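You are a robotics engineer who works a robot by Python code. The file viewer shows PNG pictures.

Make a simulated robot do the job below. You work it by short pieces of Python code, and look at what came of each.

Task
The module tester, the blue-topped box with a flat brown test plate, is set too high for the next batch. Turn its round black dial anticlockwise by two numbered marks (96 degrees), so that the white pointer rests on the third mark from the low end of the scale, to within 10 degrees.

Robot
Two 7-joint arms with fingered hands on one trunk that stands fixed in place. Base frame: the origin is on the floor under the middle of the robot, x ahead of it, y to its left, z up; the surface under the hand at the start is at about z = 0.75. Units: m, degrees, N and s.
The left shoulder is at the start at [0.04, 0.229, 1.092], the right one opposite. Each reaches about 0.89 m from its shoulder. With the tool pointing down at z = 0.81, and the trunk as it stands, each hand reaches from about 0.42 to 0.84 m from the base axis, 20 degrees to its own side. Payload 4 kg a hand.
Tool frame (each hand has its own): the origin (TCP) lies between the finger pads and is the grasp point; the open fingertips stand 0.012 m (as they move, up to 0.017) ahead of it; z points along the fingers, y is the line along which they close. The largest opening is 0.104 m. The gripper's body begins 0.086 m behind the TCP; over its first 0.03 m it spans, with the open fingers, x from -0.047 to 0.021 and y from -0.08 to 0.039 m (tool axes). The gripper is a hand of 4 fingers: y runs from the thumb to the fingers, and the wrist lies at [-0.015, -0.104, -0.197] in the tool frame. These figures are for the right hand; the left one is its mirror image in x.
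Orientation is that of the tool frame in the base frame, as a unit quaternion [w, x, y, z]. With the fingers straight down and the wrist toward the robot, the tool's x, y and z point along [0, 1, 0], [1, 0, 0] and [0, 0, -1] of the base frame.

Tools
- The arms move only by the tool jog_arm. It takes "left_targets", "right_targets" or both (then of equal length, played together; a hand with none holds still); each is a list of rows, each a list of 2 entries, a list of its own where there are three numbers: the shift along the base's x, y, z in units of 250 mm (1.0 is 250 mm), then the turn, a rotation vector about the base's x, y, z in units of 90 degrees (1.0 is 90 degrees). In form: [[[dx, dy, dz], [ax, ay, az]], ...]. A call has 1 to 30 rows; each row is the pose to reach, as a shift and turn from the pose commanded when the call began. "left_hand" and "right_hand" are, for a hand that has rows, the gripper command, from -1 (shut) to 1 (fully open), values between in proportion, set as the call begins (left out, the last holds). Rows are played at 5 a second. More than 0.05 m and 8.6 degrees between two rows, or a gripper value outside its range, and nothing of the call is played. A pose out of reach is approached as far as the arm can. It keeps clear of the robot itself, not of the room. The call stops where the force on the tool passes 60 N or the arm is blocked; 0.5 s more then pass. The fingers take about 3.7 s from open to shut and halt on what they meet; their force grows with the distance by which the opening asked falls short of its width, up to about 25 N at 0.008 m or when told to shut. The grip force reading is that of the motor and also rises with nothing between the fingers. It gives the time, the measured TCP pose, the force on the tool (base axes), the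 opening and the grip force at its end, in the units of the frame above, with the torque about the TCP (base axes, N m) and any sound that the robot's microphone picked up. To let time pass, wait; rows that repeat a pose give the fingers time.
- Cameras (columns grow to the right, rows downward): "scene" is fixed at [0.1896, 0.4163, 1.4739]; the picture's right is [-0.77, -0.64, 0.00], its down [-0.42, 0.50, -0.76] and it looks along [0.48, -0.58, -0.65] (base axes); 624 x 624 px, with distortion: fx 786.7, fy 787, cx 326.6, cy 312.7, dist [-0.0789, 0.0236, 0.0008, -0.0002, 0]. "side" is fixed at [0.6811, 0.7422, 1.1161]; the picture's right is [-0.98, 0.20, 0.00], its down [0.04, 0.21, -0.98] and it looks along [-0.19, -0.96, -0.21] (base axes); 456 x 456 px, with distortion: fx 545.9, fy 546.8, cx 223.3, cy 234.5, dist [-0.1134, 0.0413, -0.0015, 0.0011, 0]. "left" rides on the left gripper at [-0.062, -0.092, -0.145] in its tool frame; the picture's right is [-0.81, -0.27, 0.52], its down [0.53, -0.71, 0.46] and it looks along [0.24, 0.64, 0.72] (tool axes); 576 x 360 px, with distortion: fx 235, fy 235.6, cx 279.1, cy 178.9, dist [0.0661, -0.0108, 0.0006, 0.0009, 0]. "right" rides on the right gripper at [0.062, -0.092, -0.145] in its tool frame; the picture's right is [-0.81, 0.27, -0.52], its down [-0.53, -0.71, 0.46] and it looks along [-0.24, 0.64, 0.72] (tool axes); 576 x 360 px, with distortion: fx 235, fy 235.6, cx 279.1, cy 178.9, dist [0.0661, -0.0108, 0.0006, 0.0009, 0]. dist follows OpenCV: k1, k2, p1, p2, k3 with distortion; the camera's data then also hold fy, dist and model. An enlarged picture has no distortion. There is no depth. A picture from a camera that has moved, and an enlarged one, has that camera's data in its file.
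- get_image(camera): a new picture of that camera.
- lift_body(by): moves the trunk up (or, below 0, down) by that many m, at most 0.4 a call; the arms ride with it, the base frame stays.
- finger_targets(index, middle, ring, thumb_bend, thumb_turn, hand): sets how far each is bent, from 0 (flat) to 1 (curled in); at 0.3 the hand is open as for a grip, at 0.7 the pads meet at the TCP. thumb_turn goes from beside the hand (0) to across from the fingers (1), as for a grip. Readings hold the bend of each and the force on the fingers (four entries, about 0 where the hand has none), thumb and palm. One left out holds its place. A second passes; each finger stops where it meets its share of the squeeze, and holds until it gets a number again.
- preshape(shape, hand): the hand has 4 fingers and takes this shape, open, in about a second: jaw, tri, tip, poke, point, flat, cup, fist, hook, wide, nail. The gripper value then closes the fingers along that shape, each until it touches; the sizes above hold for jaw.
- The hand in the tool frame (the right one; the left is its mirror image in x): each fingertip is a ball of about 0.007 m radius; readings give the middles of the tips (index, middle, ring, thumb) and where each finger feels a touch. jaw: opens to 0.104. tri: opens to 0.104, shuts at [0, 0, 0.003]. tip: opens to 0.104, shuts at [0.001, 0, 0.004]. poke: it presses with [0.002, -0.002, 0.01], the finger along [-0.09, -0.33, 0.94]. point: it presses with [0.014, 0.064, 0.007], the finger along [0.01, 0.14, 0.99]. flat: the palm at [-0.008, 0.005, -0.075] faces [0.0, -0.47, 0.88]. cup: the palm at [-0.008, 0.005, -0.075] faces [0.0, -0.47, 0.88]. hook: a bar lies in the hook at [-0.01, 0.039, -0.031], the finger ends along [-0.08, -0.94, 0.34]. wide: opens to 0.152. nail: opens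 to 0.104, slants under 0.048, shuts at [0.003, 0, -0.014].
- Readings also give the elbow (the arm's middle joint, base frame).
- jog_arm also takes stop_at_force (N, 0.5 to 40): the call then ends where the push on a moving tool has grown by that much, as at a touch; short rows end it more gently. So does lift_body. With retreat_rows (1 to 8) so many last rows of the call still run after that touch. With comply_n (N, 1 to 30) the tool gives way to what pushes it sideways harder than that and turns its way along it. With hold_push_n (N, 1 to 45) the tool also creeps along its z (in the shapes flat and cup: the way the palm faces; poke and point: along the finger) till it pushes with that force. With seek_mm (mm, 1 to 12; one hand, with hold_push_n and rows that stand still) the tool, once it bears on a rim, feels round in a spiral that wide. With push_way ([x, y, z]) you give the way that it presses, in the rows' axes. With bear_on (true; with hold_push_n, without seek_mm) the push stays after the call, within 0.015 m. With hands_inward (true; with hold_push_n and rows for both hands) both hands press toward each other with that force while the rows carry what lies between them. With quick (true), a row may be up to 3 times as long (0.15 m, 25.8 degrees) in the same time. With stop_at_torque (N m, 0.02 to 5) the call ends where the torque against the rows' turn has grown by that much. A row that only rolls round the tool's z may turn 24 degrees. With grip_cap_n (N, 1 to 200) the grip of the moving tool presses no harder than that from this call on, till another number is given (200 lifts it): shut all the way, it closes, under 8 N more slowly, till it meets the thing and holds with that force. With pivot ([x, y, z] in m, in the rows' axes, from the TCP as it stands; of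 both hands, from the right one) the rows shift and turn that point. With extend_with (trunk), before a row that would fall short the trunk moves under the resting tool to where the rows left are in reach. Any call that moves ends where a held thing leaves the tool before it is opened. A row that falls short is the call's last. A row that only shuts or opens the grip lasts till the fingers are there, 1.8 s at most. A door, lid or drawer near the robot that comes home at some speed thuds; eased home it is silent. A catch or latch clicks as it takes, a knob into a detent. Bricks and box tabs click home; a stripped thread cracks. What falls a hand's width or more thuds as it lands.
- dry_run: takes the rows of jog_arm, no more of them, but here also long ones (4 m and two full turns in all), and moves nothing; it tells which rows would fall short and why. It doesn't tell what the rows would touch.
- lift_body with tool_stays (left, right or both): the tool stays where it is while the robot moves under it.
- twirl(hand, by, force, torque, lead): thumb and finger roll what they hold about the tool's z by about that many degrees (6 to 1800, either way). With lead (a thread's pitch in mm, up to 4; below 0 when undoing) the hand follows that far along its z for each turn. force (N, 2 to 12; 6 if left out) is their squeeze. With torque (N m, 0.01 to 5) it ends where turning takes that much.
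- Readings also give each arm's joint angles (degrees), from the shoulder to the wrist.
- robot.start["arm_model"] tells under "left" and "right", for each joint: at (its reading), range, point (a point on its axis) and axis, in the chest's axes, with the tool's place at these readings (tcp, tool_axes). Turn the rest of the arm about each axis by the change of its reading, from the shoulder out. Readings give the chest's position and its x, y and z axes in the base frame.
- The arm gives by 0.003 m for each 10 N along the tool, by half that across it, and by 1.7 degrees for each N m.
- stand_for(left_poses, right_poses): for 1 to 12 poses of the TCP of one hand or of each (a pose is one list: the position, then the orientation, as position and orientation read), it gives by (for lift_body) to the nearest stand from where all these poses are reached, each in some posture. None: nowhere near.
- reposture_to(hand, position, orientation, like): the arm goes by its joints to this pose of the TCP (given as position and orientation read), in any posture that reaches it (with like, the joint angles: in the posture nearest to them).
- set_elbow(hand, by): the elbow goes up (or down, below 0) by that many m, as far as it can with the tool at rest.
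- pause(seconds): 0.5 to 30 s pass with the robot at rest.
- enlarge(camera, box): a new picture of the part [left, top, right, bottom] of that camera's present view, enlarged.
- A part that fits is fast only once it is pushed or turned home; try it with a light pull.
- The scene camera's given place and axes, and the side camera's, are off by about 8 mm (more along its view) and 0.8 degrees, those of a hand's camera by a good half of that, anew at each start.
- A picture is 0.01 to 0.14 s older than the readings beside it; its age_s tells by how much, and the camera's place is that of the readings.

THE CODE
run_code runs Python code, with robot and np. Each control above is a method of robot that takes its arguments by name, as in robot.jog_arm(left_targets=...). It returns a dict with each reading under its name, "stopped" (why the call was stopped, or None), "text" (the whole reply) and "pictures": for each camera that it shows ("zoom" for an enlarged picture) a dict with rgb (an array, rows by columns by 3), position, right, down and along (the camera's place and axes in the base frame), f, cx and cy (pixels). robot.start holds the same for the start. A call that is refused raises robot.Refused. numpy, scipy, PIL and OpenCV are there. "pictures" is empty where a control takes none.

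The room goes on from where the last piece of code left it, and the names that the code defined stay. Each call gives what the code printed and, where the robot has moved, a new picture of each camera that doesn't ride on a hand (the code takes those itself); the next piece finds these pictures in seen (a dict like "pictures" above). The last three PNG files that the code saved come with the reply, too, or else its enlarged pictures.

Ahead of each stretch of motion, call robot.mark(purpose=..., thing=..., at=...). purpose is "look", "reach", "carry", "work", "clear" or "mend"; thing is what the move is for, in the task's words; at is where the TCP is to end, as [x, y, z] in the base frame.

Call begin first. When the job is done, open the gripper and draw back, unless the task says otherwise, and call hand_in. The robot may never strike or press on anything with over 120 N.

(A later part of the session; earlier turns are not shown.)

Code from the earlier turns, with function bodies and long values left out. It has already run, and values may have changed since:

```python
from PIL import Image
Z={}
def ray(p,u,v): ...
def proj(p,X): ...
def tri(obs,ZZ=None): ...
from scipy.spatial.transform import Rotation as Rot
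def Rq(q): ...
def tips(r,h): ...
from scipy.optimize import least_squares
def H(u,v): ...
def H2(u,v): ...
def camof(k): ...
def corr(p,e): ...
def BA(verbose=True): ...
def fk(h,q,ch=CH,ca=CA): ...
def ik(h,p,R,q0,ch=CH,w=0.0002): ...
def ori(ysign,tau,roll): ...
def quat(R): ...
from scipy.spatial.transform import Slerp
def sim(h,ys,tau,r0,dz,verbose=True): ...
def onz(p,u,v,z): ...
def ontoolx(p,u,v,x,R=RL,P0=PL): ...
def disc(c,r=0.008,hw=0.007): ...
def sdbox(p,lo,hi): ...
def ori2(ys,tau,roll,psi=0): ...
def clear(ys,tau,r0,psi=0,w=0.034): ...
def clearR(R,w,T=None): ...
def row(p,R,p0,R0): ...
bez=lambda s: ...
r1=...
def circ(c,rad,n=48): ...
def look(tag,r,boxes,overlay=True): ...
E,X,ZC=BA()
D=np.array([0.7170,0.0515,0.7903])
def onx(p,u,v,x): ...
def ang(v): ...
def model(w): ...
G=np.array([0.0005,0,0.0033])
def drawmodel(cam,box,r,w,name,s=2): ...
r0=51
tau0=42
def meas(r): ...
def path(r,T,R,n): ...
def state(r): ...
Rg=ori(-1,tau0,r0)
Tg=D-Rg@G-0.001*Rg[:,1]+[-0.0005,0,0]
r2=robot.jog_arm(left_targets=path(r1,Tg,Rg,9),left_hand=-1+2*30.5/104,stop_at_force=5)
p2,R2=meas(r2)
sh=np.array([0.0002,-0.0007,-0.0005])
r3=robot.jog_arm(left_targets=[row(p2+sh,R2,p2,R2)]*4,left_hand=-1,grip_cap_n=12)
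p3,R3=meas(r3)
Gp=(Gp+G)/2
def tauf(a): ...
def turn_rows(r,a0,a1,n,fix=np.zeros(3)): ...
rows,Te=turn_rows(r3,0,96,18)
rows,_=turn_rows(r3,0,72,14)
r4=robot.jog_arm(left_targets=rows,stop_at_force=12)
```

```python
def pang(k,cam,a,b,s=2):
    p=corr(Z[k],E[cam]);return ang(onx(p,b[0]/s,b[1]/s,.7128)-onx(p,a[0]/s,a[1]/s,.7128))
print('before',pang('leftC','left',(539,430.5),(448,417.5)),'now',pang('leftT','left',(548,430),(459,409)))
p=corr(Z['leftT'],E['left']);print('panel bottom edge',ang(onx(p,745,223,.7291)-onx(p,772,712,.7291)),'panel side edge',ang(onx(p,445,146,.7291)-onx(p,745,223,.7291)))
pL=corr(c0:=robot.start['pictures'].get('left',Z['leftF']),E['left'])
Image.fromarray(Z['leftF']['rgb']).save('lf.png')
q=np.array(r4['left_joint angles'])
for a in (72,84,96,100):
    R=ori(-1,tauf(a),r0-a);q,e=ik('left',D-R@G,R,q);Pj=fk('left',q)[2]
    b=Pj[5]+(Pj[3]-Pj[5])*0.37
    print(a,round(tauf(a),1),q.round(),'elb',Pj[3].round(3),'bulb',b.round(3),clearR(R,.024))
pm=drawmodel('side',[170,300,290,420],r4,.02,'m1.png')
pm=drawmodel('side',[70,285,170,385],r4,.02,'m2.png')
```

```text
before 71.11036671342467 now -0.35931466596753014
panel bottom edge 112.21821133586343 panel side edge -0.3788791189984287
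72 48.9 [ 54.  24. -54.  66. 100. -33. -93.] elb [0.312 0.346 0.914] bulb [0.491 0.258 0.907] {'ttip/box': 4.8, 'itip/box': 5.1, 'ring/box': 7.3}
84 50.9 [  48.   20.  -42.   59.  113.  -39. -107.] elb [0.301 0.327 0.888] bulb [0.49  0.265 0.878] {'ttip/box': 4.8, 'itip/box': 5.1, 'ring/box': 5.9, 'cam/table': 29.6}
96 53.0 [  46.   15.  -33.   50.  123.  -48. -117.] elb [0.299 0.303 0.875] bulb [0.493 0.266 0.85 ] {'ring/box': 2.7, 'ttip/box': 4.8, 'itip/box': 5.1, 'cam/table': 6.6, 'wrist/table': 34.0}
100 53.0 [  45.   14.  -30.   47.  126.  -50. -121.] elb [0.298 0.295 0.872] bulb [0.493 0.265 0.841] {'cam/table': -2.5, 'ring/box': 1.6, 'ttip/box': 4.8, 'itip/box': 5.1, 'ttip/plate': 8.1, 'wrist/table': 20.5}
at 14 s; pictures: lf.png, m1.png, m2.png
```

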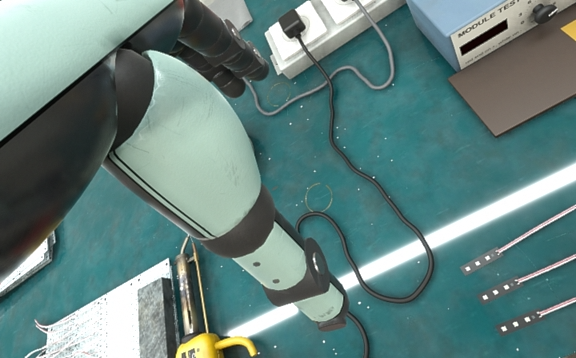

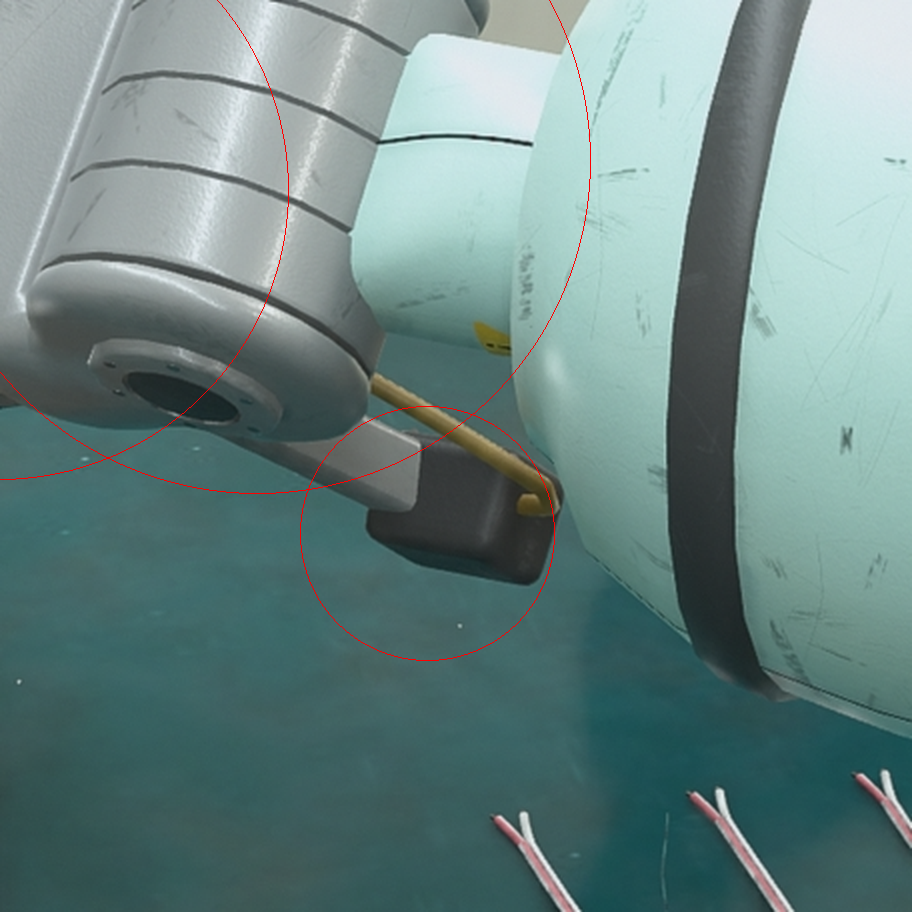

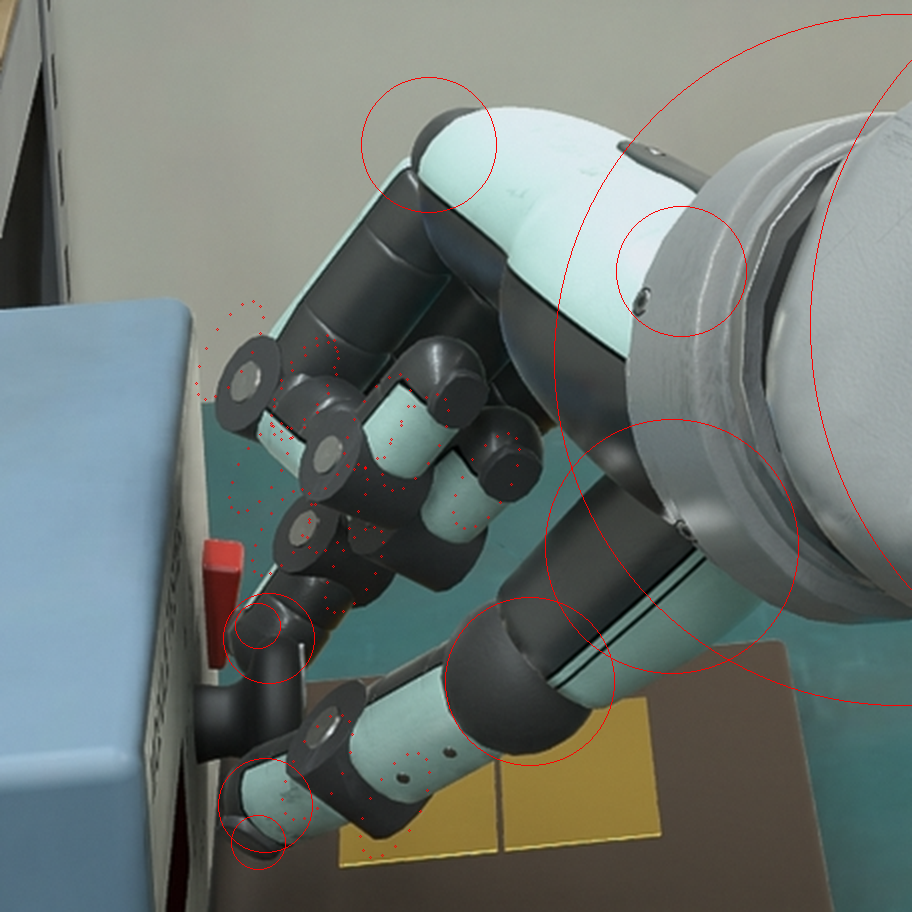

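```python
print('panel bottom edge',ang(onx(p,745/2,223/2,.7291)-onx(p,772/2,712/2,.7291)),'panel side edge',ang(onx(p,445/2,146/2,.7291)-onx(p,745/2,223/2,.7291)))
rows,Te=turn_rows(r4,72,96,8,fix=np.array([-0.001,-0.0008,0]))
d=robot.dry_run(left_targets=rows);print(d['text'])
if 'every row' in d['text']:
    robot.mark(purpose='work',thing='round black dial',at=[float(v) for v in Te])
    r5=robot.jog_arm(left_targets=rows,stop_at_force=8)
    state(r5)
    look('U',r5,{'side':[60,220,296,456],'right':[70,110,170,180],'left':[230,150,350,260]},overlay=False)
```

```text
panel bottom edge 90.14984070917869 panel side edge -0.6178464533141014
every row is in reach
left fingertips at the last pose, as now bent (base frame): [[0.717, 0.039, 0.803], [0.686, 0.092, 0.829], [0.695, 0.104, 0.838], [0.716, 0.063, 0.78]]
stopped None grasp-D mm [-2.1  0.3  1.6] tipsmid-D [-2.   0.9  0.3] roll -45.1 tau 53.3 psi -0.1
t: 16.3
left_position: [0.7125, 0.0535, 0.7936]
left_orientation: [0.364, 0.877, 0.12, 0.291]
left_wrist_force: [-1.3, 1.1, -0.4]
left_moment: [0.05, 0.03, 0.01]
left_gripper_width: 0.0177
left_grasp_force: 6.1
left_shape: tip
left_bend: [0.63, 1.0, 1.0, 0.63, 1.0]
left_finger forces: [4.3, 0.0, 0.0, 0.0, 6.5, 0.0]
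left_fingertips: [[-0.0007, 0.0153, 0.0041], [0.0088, -0.0026, -0.0581], [0.0253, -0.0038, -0.0652], [0.0012, -0.018, 0.0035]]
left_touch: [[0.001, 0.0103, 0.0052], -, -, [0.0019, -0.0127, 0.004]]
left_joint angles: [43.5, 17.7, -33.6, 57.4, 122.3, -45.2, -114.0]
left_elbow: [0.2851, 0.3176, 0.868]
left joints allow a turn about the tool's z of: [100.0, -100.0]
chest position: [0.016, 0.0001, 1.0925]
at 16 s; pictures: scene, side, sideU.png, rightU.png, leftU.png
```

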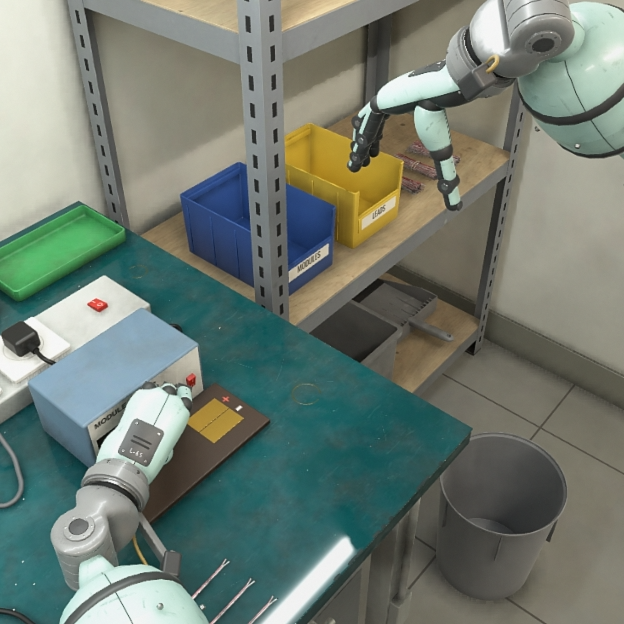

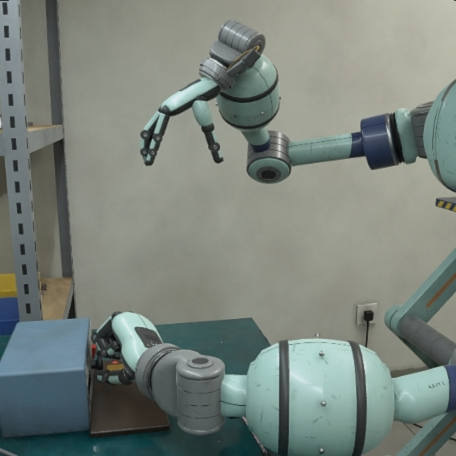

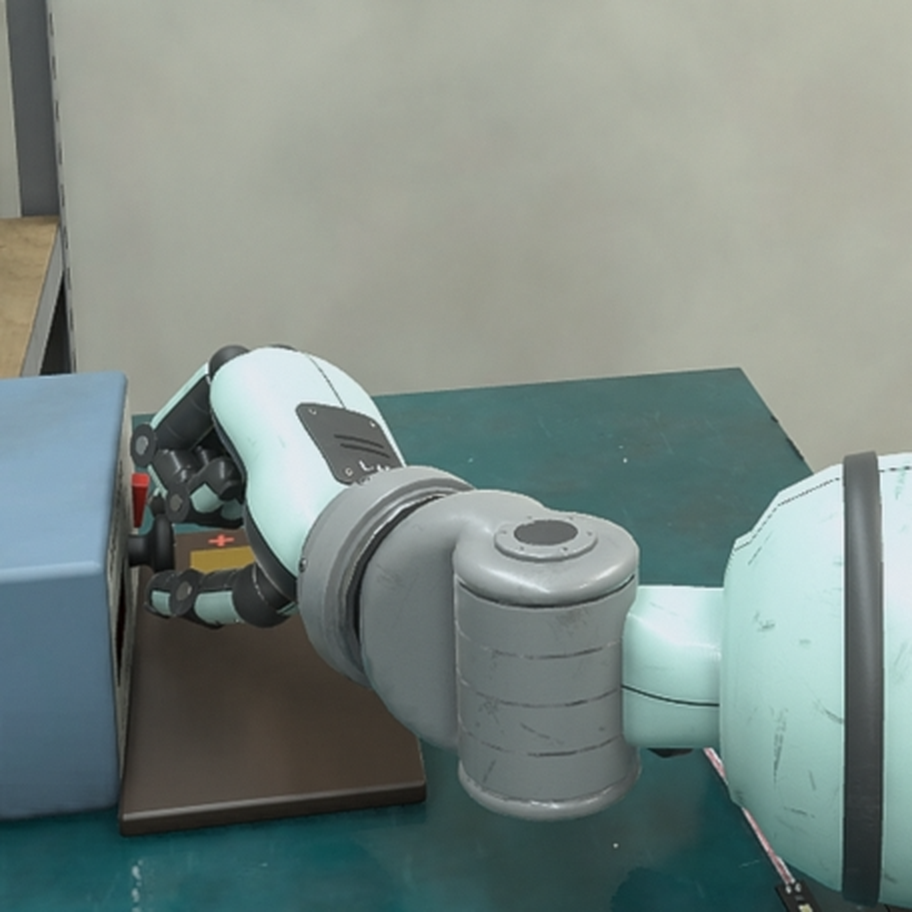

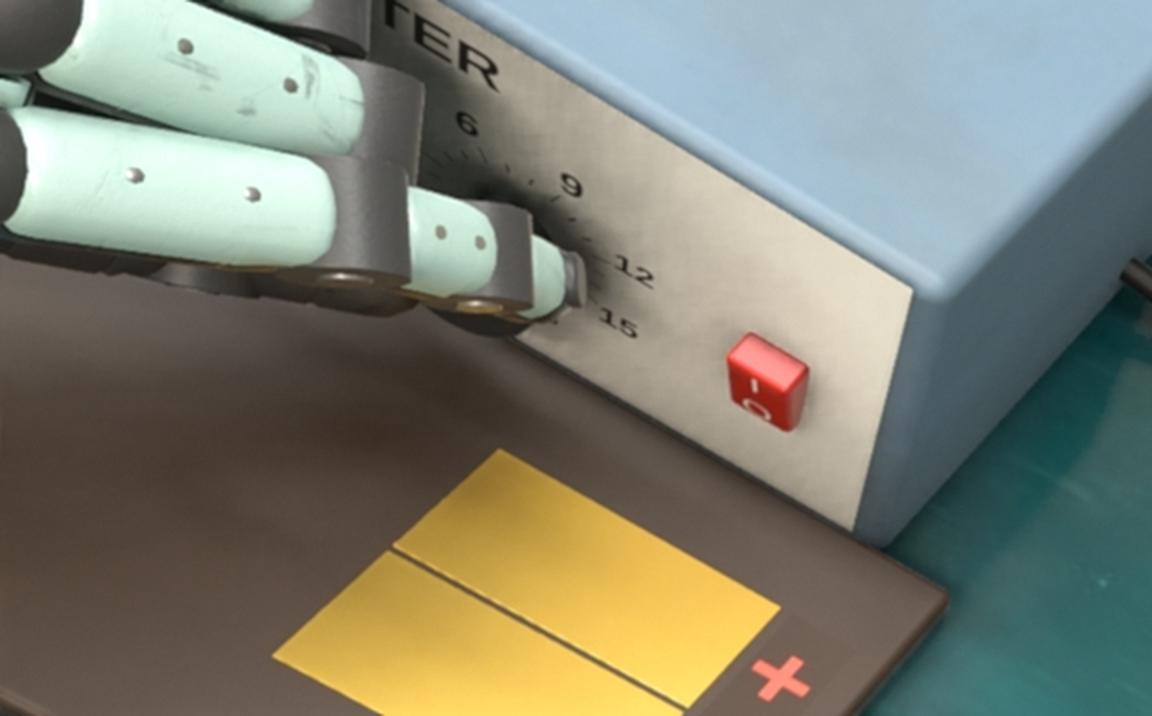

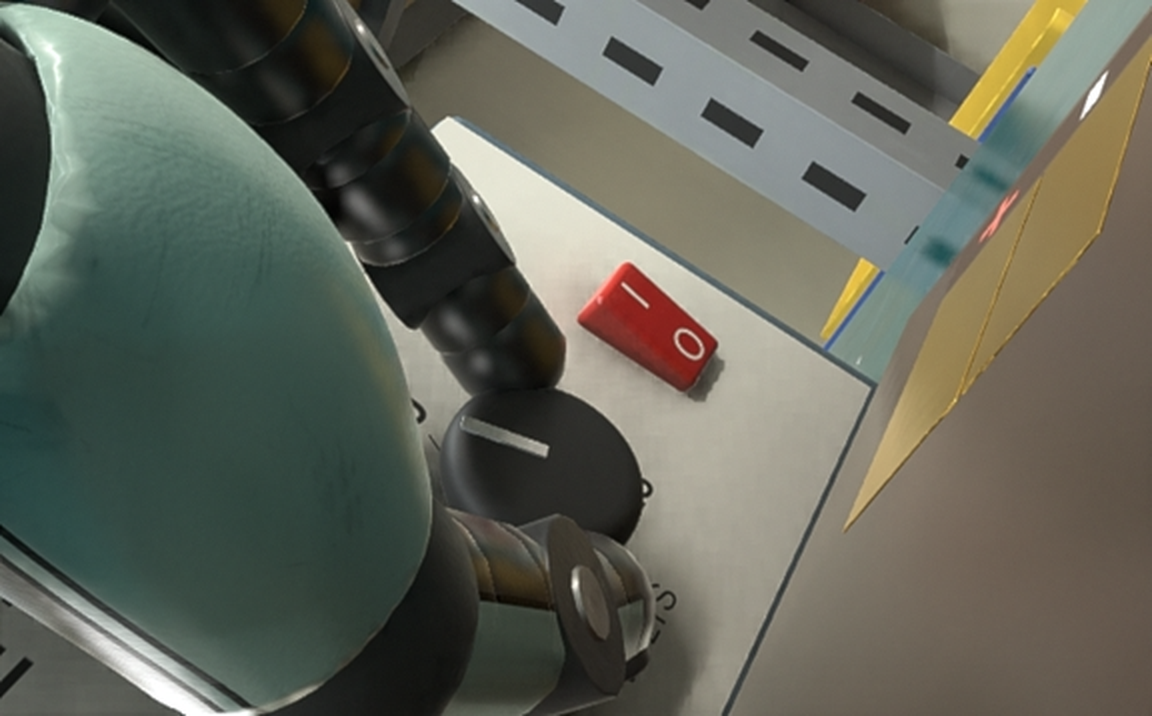

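```python
p=corr(Z['leftU'],E['left'])
print('pointer',pang('leftU','left',(548,451),(462,423)))
print('panel bottom edge',ang(onx(p,870/2,388/2,.7291)-onx(p,722/2,714/2,.7291)),'panel side edge',ang(onx(p,450/2,118/2,.7291)-onx(p,870/2,388/2,.7291)))
p5,R5=meas(r5)
back=np.array([-0.8,0.25,0.55]);back/=np.linalg.norm(back)
Tend=p5+np.array([-0.11,0.10,0.16]);c1=p5-0.07*R5[:,2]+[0,0,0.01]
Rend=ori(-1,60,-25);sl=Slerp([0,1],Rot.from_matrix([R5,Rend]))
out=[((1-s)**2*p5+2*s*(1-s)*c1+s*s*Tend,sl(min(1,s*s)).as_matrix()) for s in [3*t*t-2*t**3 for t in np.linspace(0,1,15)[1:]]]
for T,R in [(p5,R5)]+out[:5]: print(T.round(3),clearR(R,.037,T))
rows=[row(p5,R5,p5,R5)]*2+[row(T,R,p5,R5) for T,R in out]
print(robot.dry_run(left_targets=rows)['text'])
```

```text
pointer -21.686790197257572
panel bottom edge 89.8610003338882 panel side edge -0.31549564855492324
[0.712 0.054 0.794] {'ring/box': 5.0, 'ttip/plate': 6.1, 'ttip/box': 6.9, 'itip/box': 7.3, 'cam/table': 8.6, 'wrist/table': 35.8}
[0.711 0.055 0.795] {'ring/box': 6.9, 'ttip/plate': 7.6, 'ttip/box': 8.2, 'itip/box': 8.5, 'cam/table': 10.0, 'wrist/table': 37.3}
[0.708 0.058 0.799] {'cam/table': 14.4, 'wrist/table': 41.7}
[0.702 0.063 0.806] {'cam/table': 22.0}
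[0.695 0.07  0.816] {'cam/table': 33.0}
[0.686 0.078 0.828] {}
every row is in reach
left fingertips at the last pose, as now bent (base frame): [[0.606, 0.138, 0.956], [0.583, 0.179, 1.001], [0.593, 0.186, 1.014], [0.607, 0.169, 0.944]]
at 16 s; pictures: scene, side
```

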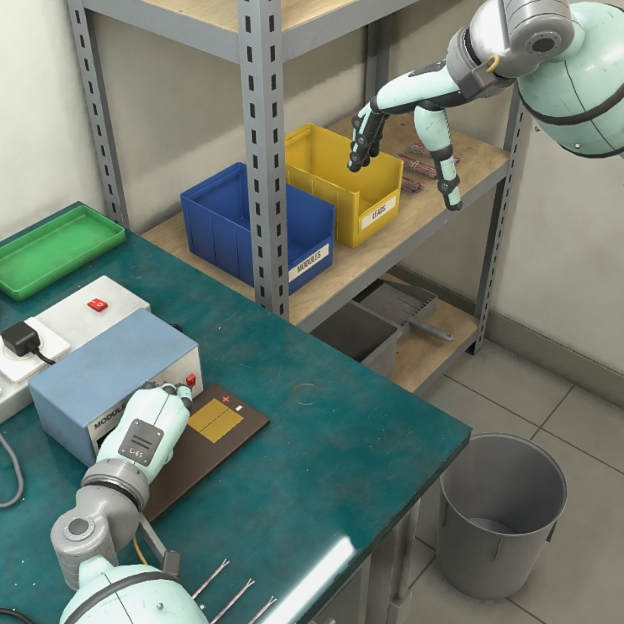

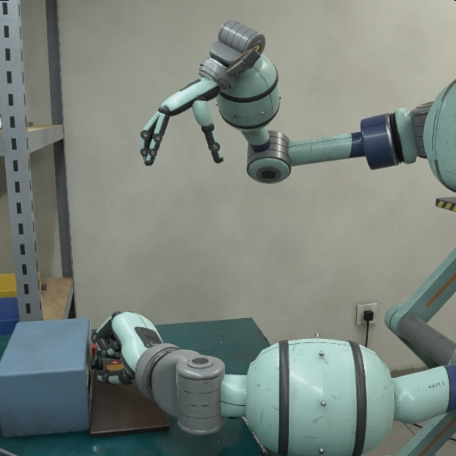

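```python
robot.mark(purpose='clear',thing='round black dial',at=[float(v) for v in Tend])
r6=robot.jog_arm(left_targets=[row(p5,R5,p5,R5)],left_hand=-1+2*31/104)
print(r6['left_gripper_width'],r6['left_finger forces'],r6['left_wrist_force'])
if max(r6['left_finger forces'])<0.6 and r6['left_gripper_width']>0.026:
    out=[((1-s)**2*p5+2*s*(1-s)*c1+s*s*Tend,sl(min(1,s*s)).as_matrix()) for s in [0.3*t+0.7*(3*t*t-2*t**3) for t in np.linspace(0,1,14)[1:]]]
    r7=robot.jog_arm(left_targets=[row(T,R,p5,R5) for T,R in out],left_hand=1)
    print(r7['text'])
    look('E',r7,{'scene':[130,365,210,445],'right':[80,105,160,175]},overlay=False)
    Image.fromarray(robot.get_image(camera='left')['pictures']['left']['rgb']).save('l.png')
```

```text
0.0293 [0.0, 0.1, 0.0, 0.0, 0.0, 0.1] [0.3, 0.8, 0.2]
t: 21.2
left_position: [0.6036, 0.1548, 0.9531]
left_orientation: [0.207, 0.942, 0.058, 0.257]
left_wrist_force: [0.2, -0.4, 0.0]
left_moment: [0.0, 0.0, 0.0]
left_gripper_width: 0.0948
left_grasp_force: 0.0
left_shape: tip
left_bend: [0.32, 0.93, 0.95, 0.34, 0.97]
left_finger forces: [0.1, 0.0, 0.0, 0.0, 0.1, 0.0]
left_fingertips: [[-0.0012, 0.0555, 0.0042], [0.0076, -0.0041, -0.0468], [0.0251, -0.007, -0.0549], [0.0001, -0.0586, 0.0017]]
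left_joint angles: [58.4, 52.4, -48.7, 100.0, 107.2, -46.5, -65.0]
left_elbow: [0.245, 0.4892, 0.9912]
right_position: [0.5673, -0.1705, 1.0484]
right_orientation: [0.0, 0.707, 0.707, -0.002]
right_wrist_force: [0.3, -0.1, 0.6]
right_moment: [0.02, -0.02, 0.01]
right_gripper_width: 0.1037
right_grasp_force: 0.1
right_shape: jaw
right_bend: [0.3, 0.3, 0.3, 0.3, 0.97]
right_finger forces: [0.0, 0.1, 0.1, 0.0, 0.0, 0.0]
right_fingertips: [[0.0055, 0.0589, 0.0028], [-0.0111, 0.0594, 0.0038], [-0.0277, 0.0593, 0.0008], [-0.0003, -0.0586, 0.0023]]
right_joint angles: [74.7, 31.1, -39.9, 107.9, 49.8, -113.5, 47.8]
right_elbow: [0.34, -0.3906, 1.0343]
left joints allow a turn about the tool's z of: [140.0, -20.0]
trunk travel left (down, up): [-0.298, 0.209]
chest position: [0.016, -0.0001, 1.0929]
chest axes: [[0.9999, 0.0, -0.0136], [0.0, 1.0, -0.0001], [0.0136, 0.0001, 0.9999]]
at 23 s; pictures: scene, side, sceneE.png, rightE.png, l.png
```

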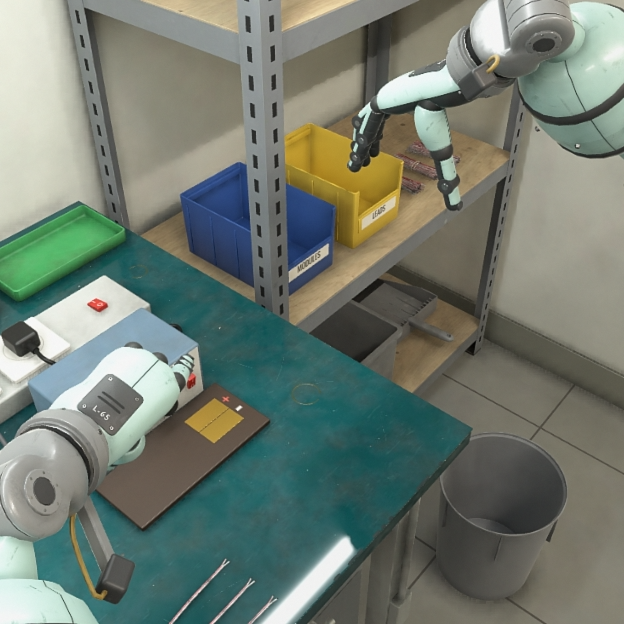

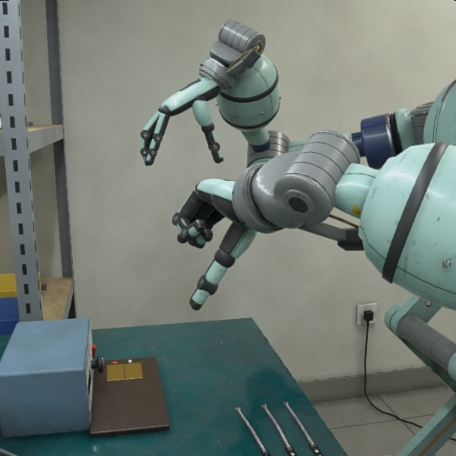

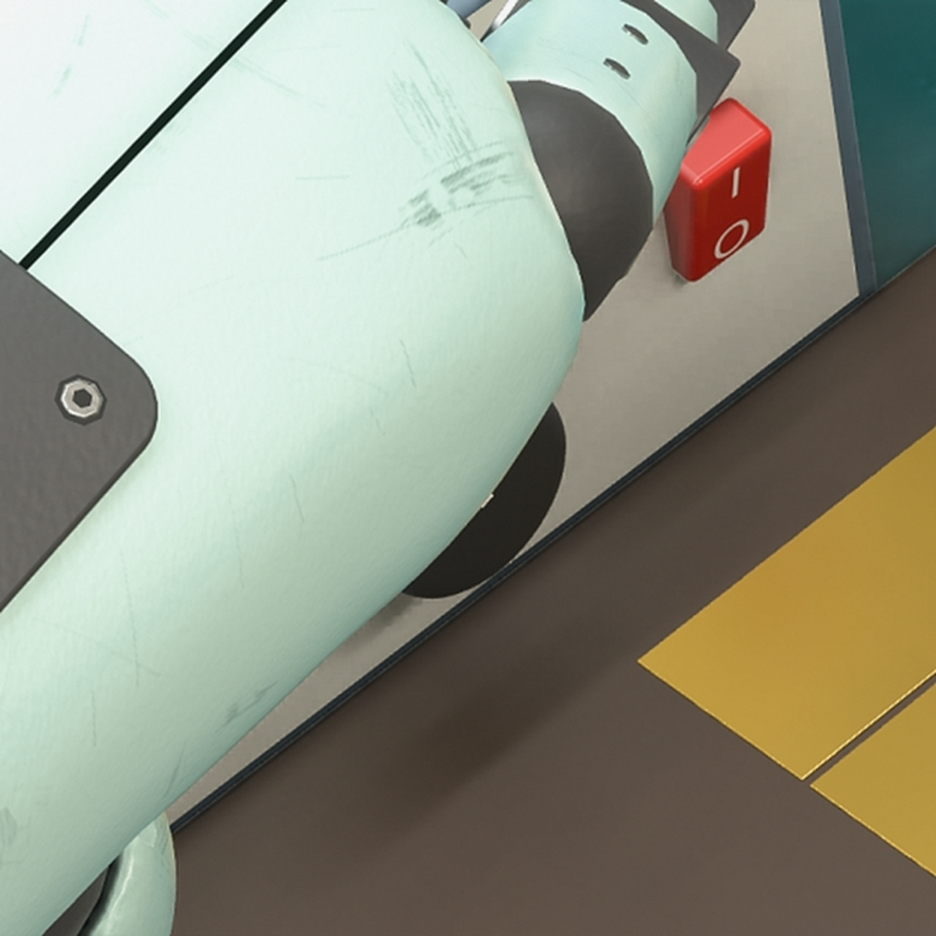

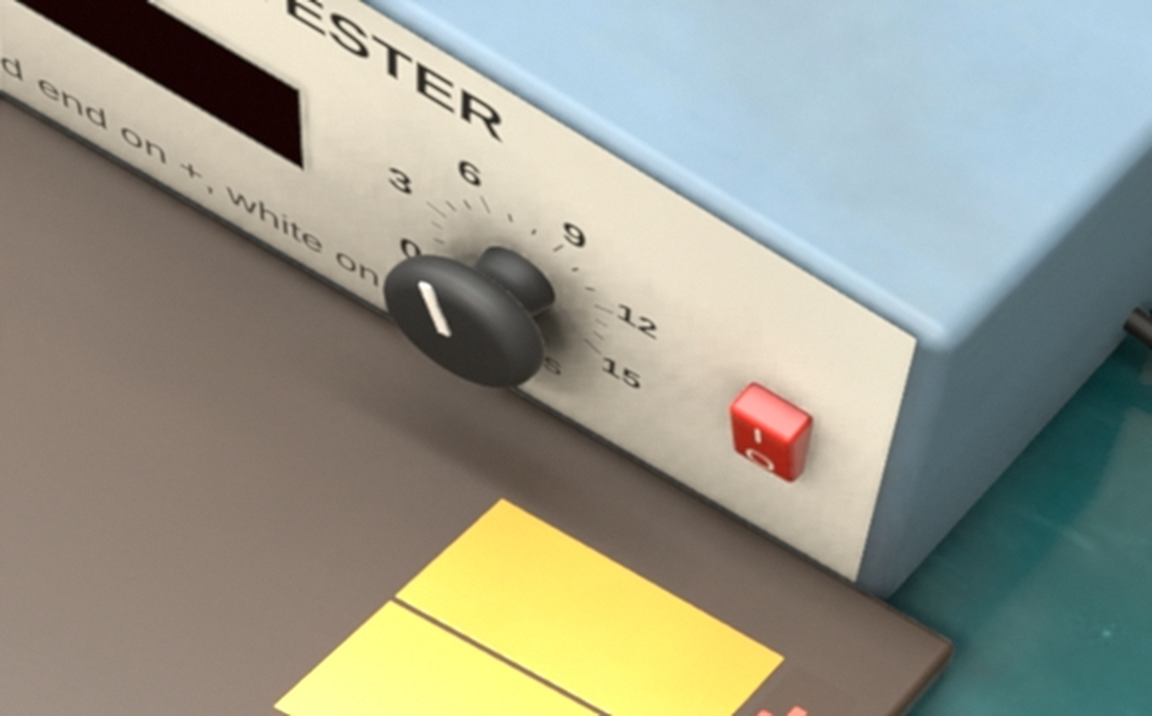

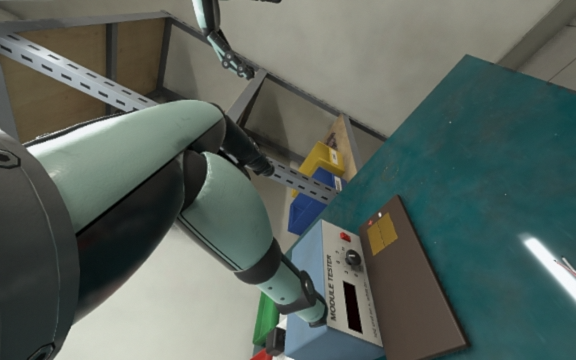

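```python
print('right cam',pang('rightE','right',(445,335),(423,287)))
look('F',r7,{'left':[325,238,381,278]},overlay=False)
import cv2
p=corr(Z['leftF'],E['left']);g=p['rgb'].mean(2)
n,lab,st,ce=cv2.connectedComponentsWithStats((g<95).astype(np.uint8))
u,v=proj(p,D);i=min(range(1,n),key=lambda i:np.hypot(*(ce[i]-[u,v]))+(1e3 if st[i,4]<2000 else 0))
from scipy.ndimage import binary_fill_holes
m=binary_fill_holes(lab==i)&(lab!=i)&(g>150);vv,uu=np.nonzero(m)
if len(uu)>20:
    Q=np.array([onx(p,a,b,.7128) for a,b in zip(uu,vv)]);w=np.linalg.svd(Q-Q.mean(0))[2][0];print('left cam',ang(w*np.sign(w[2])),len(uu))
```

```text
right cam -20.129961481471298
left cam -19.60777639868482 464
at 25 s; pictures: leftF.png
```

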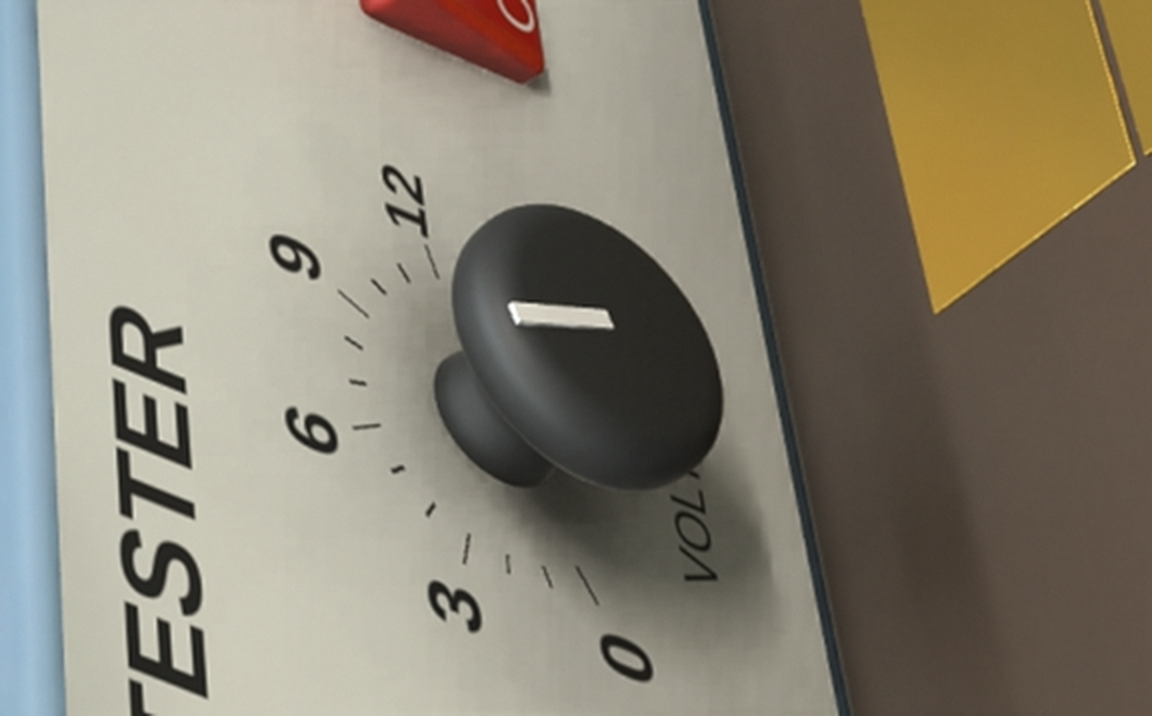

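```python
print(pang('leftF','left',(607,310),(510,302.5)),pang('leftF','left',(614,329),(516,323)))
c=(onx(p,*H(353,429),.7291));T={n:onx(p,*H(*uv),.7291) for n,uv in {'0':(599,605),'3':(464,565),'6':(353,429),'9':(338,290),'12':(426,245)}.items()}
A=np.array([t[1:] for t in T.values()]);s=least_squares(lambda x:np.linalg.norm(A-x[:2],axis=1)-x[2],[.05,.79,.016]).x
print({n:round(ang(t-[0,s[0],s[1]]),1) for n,t in T.items()})
```

```text
-19.11433926593276 -19.752974854298532
{'0': np.float64(-120.8), '3': np.float64(-71.9), '6': np.float64(-24.5), '9': np.float64(24.3), '12': np.float64(72.6)}
at 25 s; pictures: none, as the robot has not moved
```

Request:
hand_in()

```text
Handed in.
```

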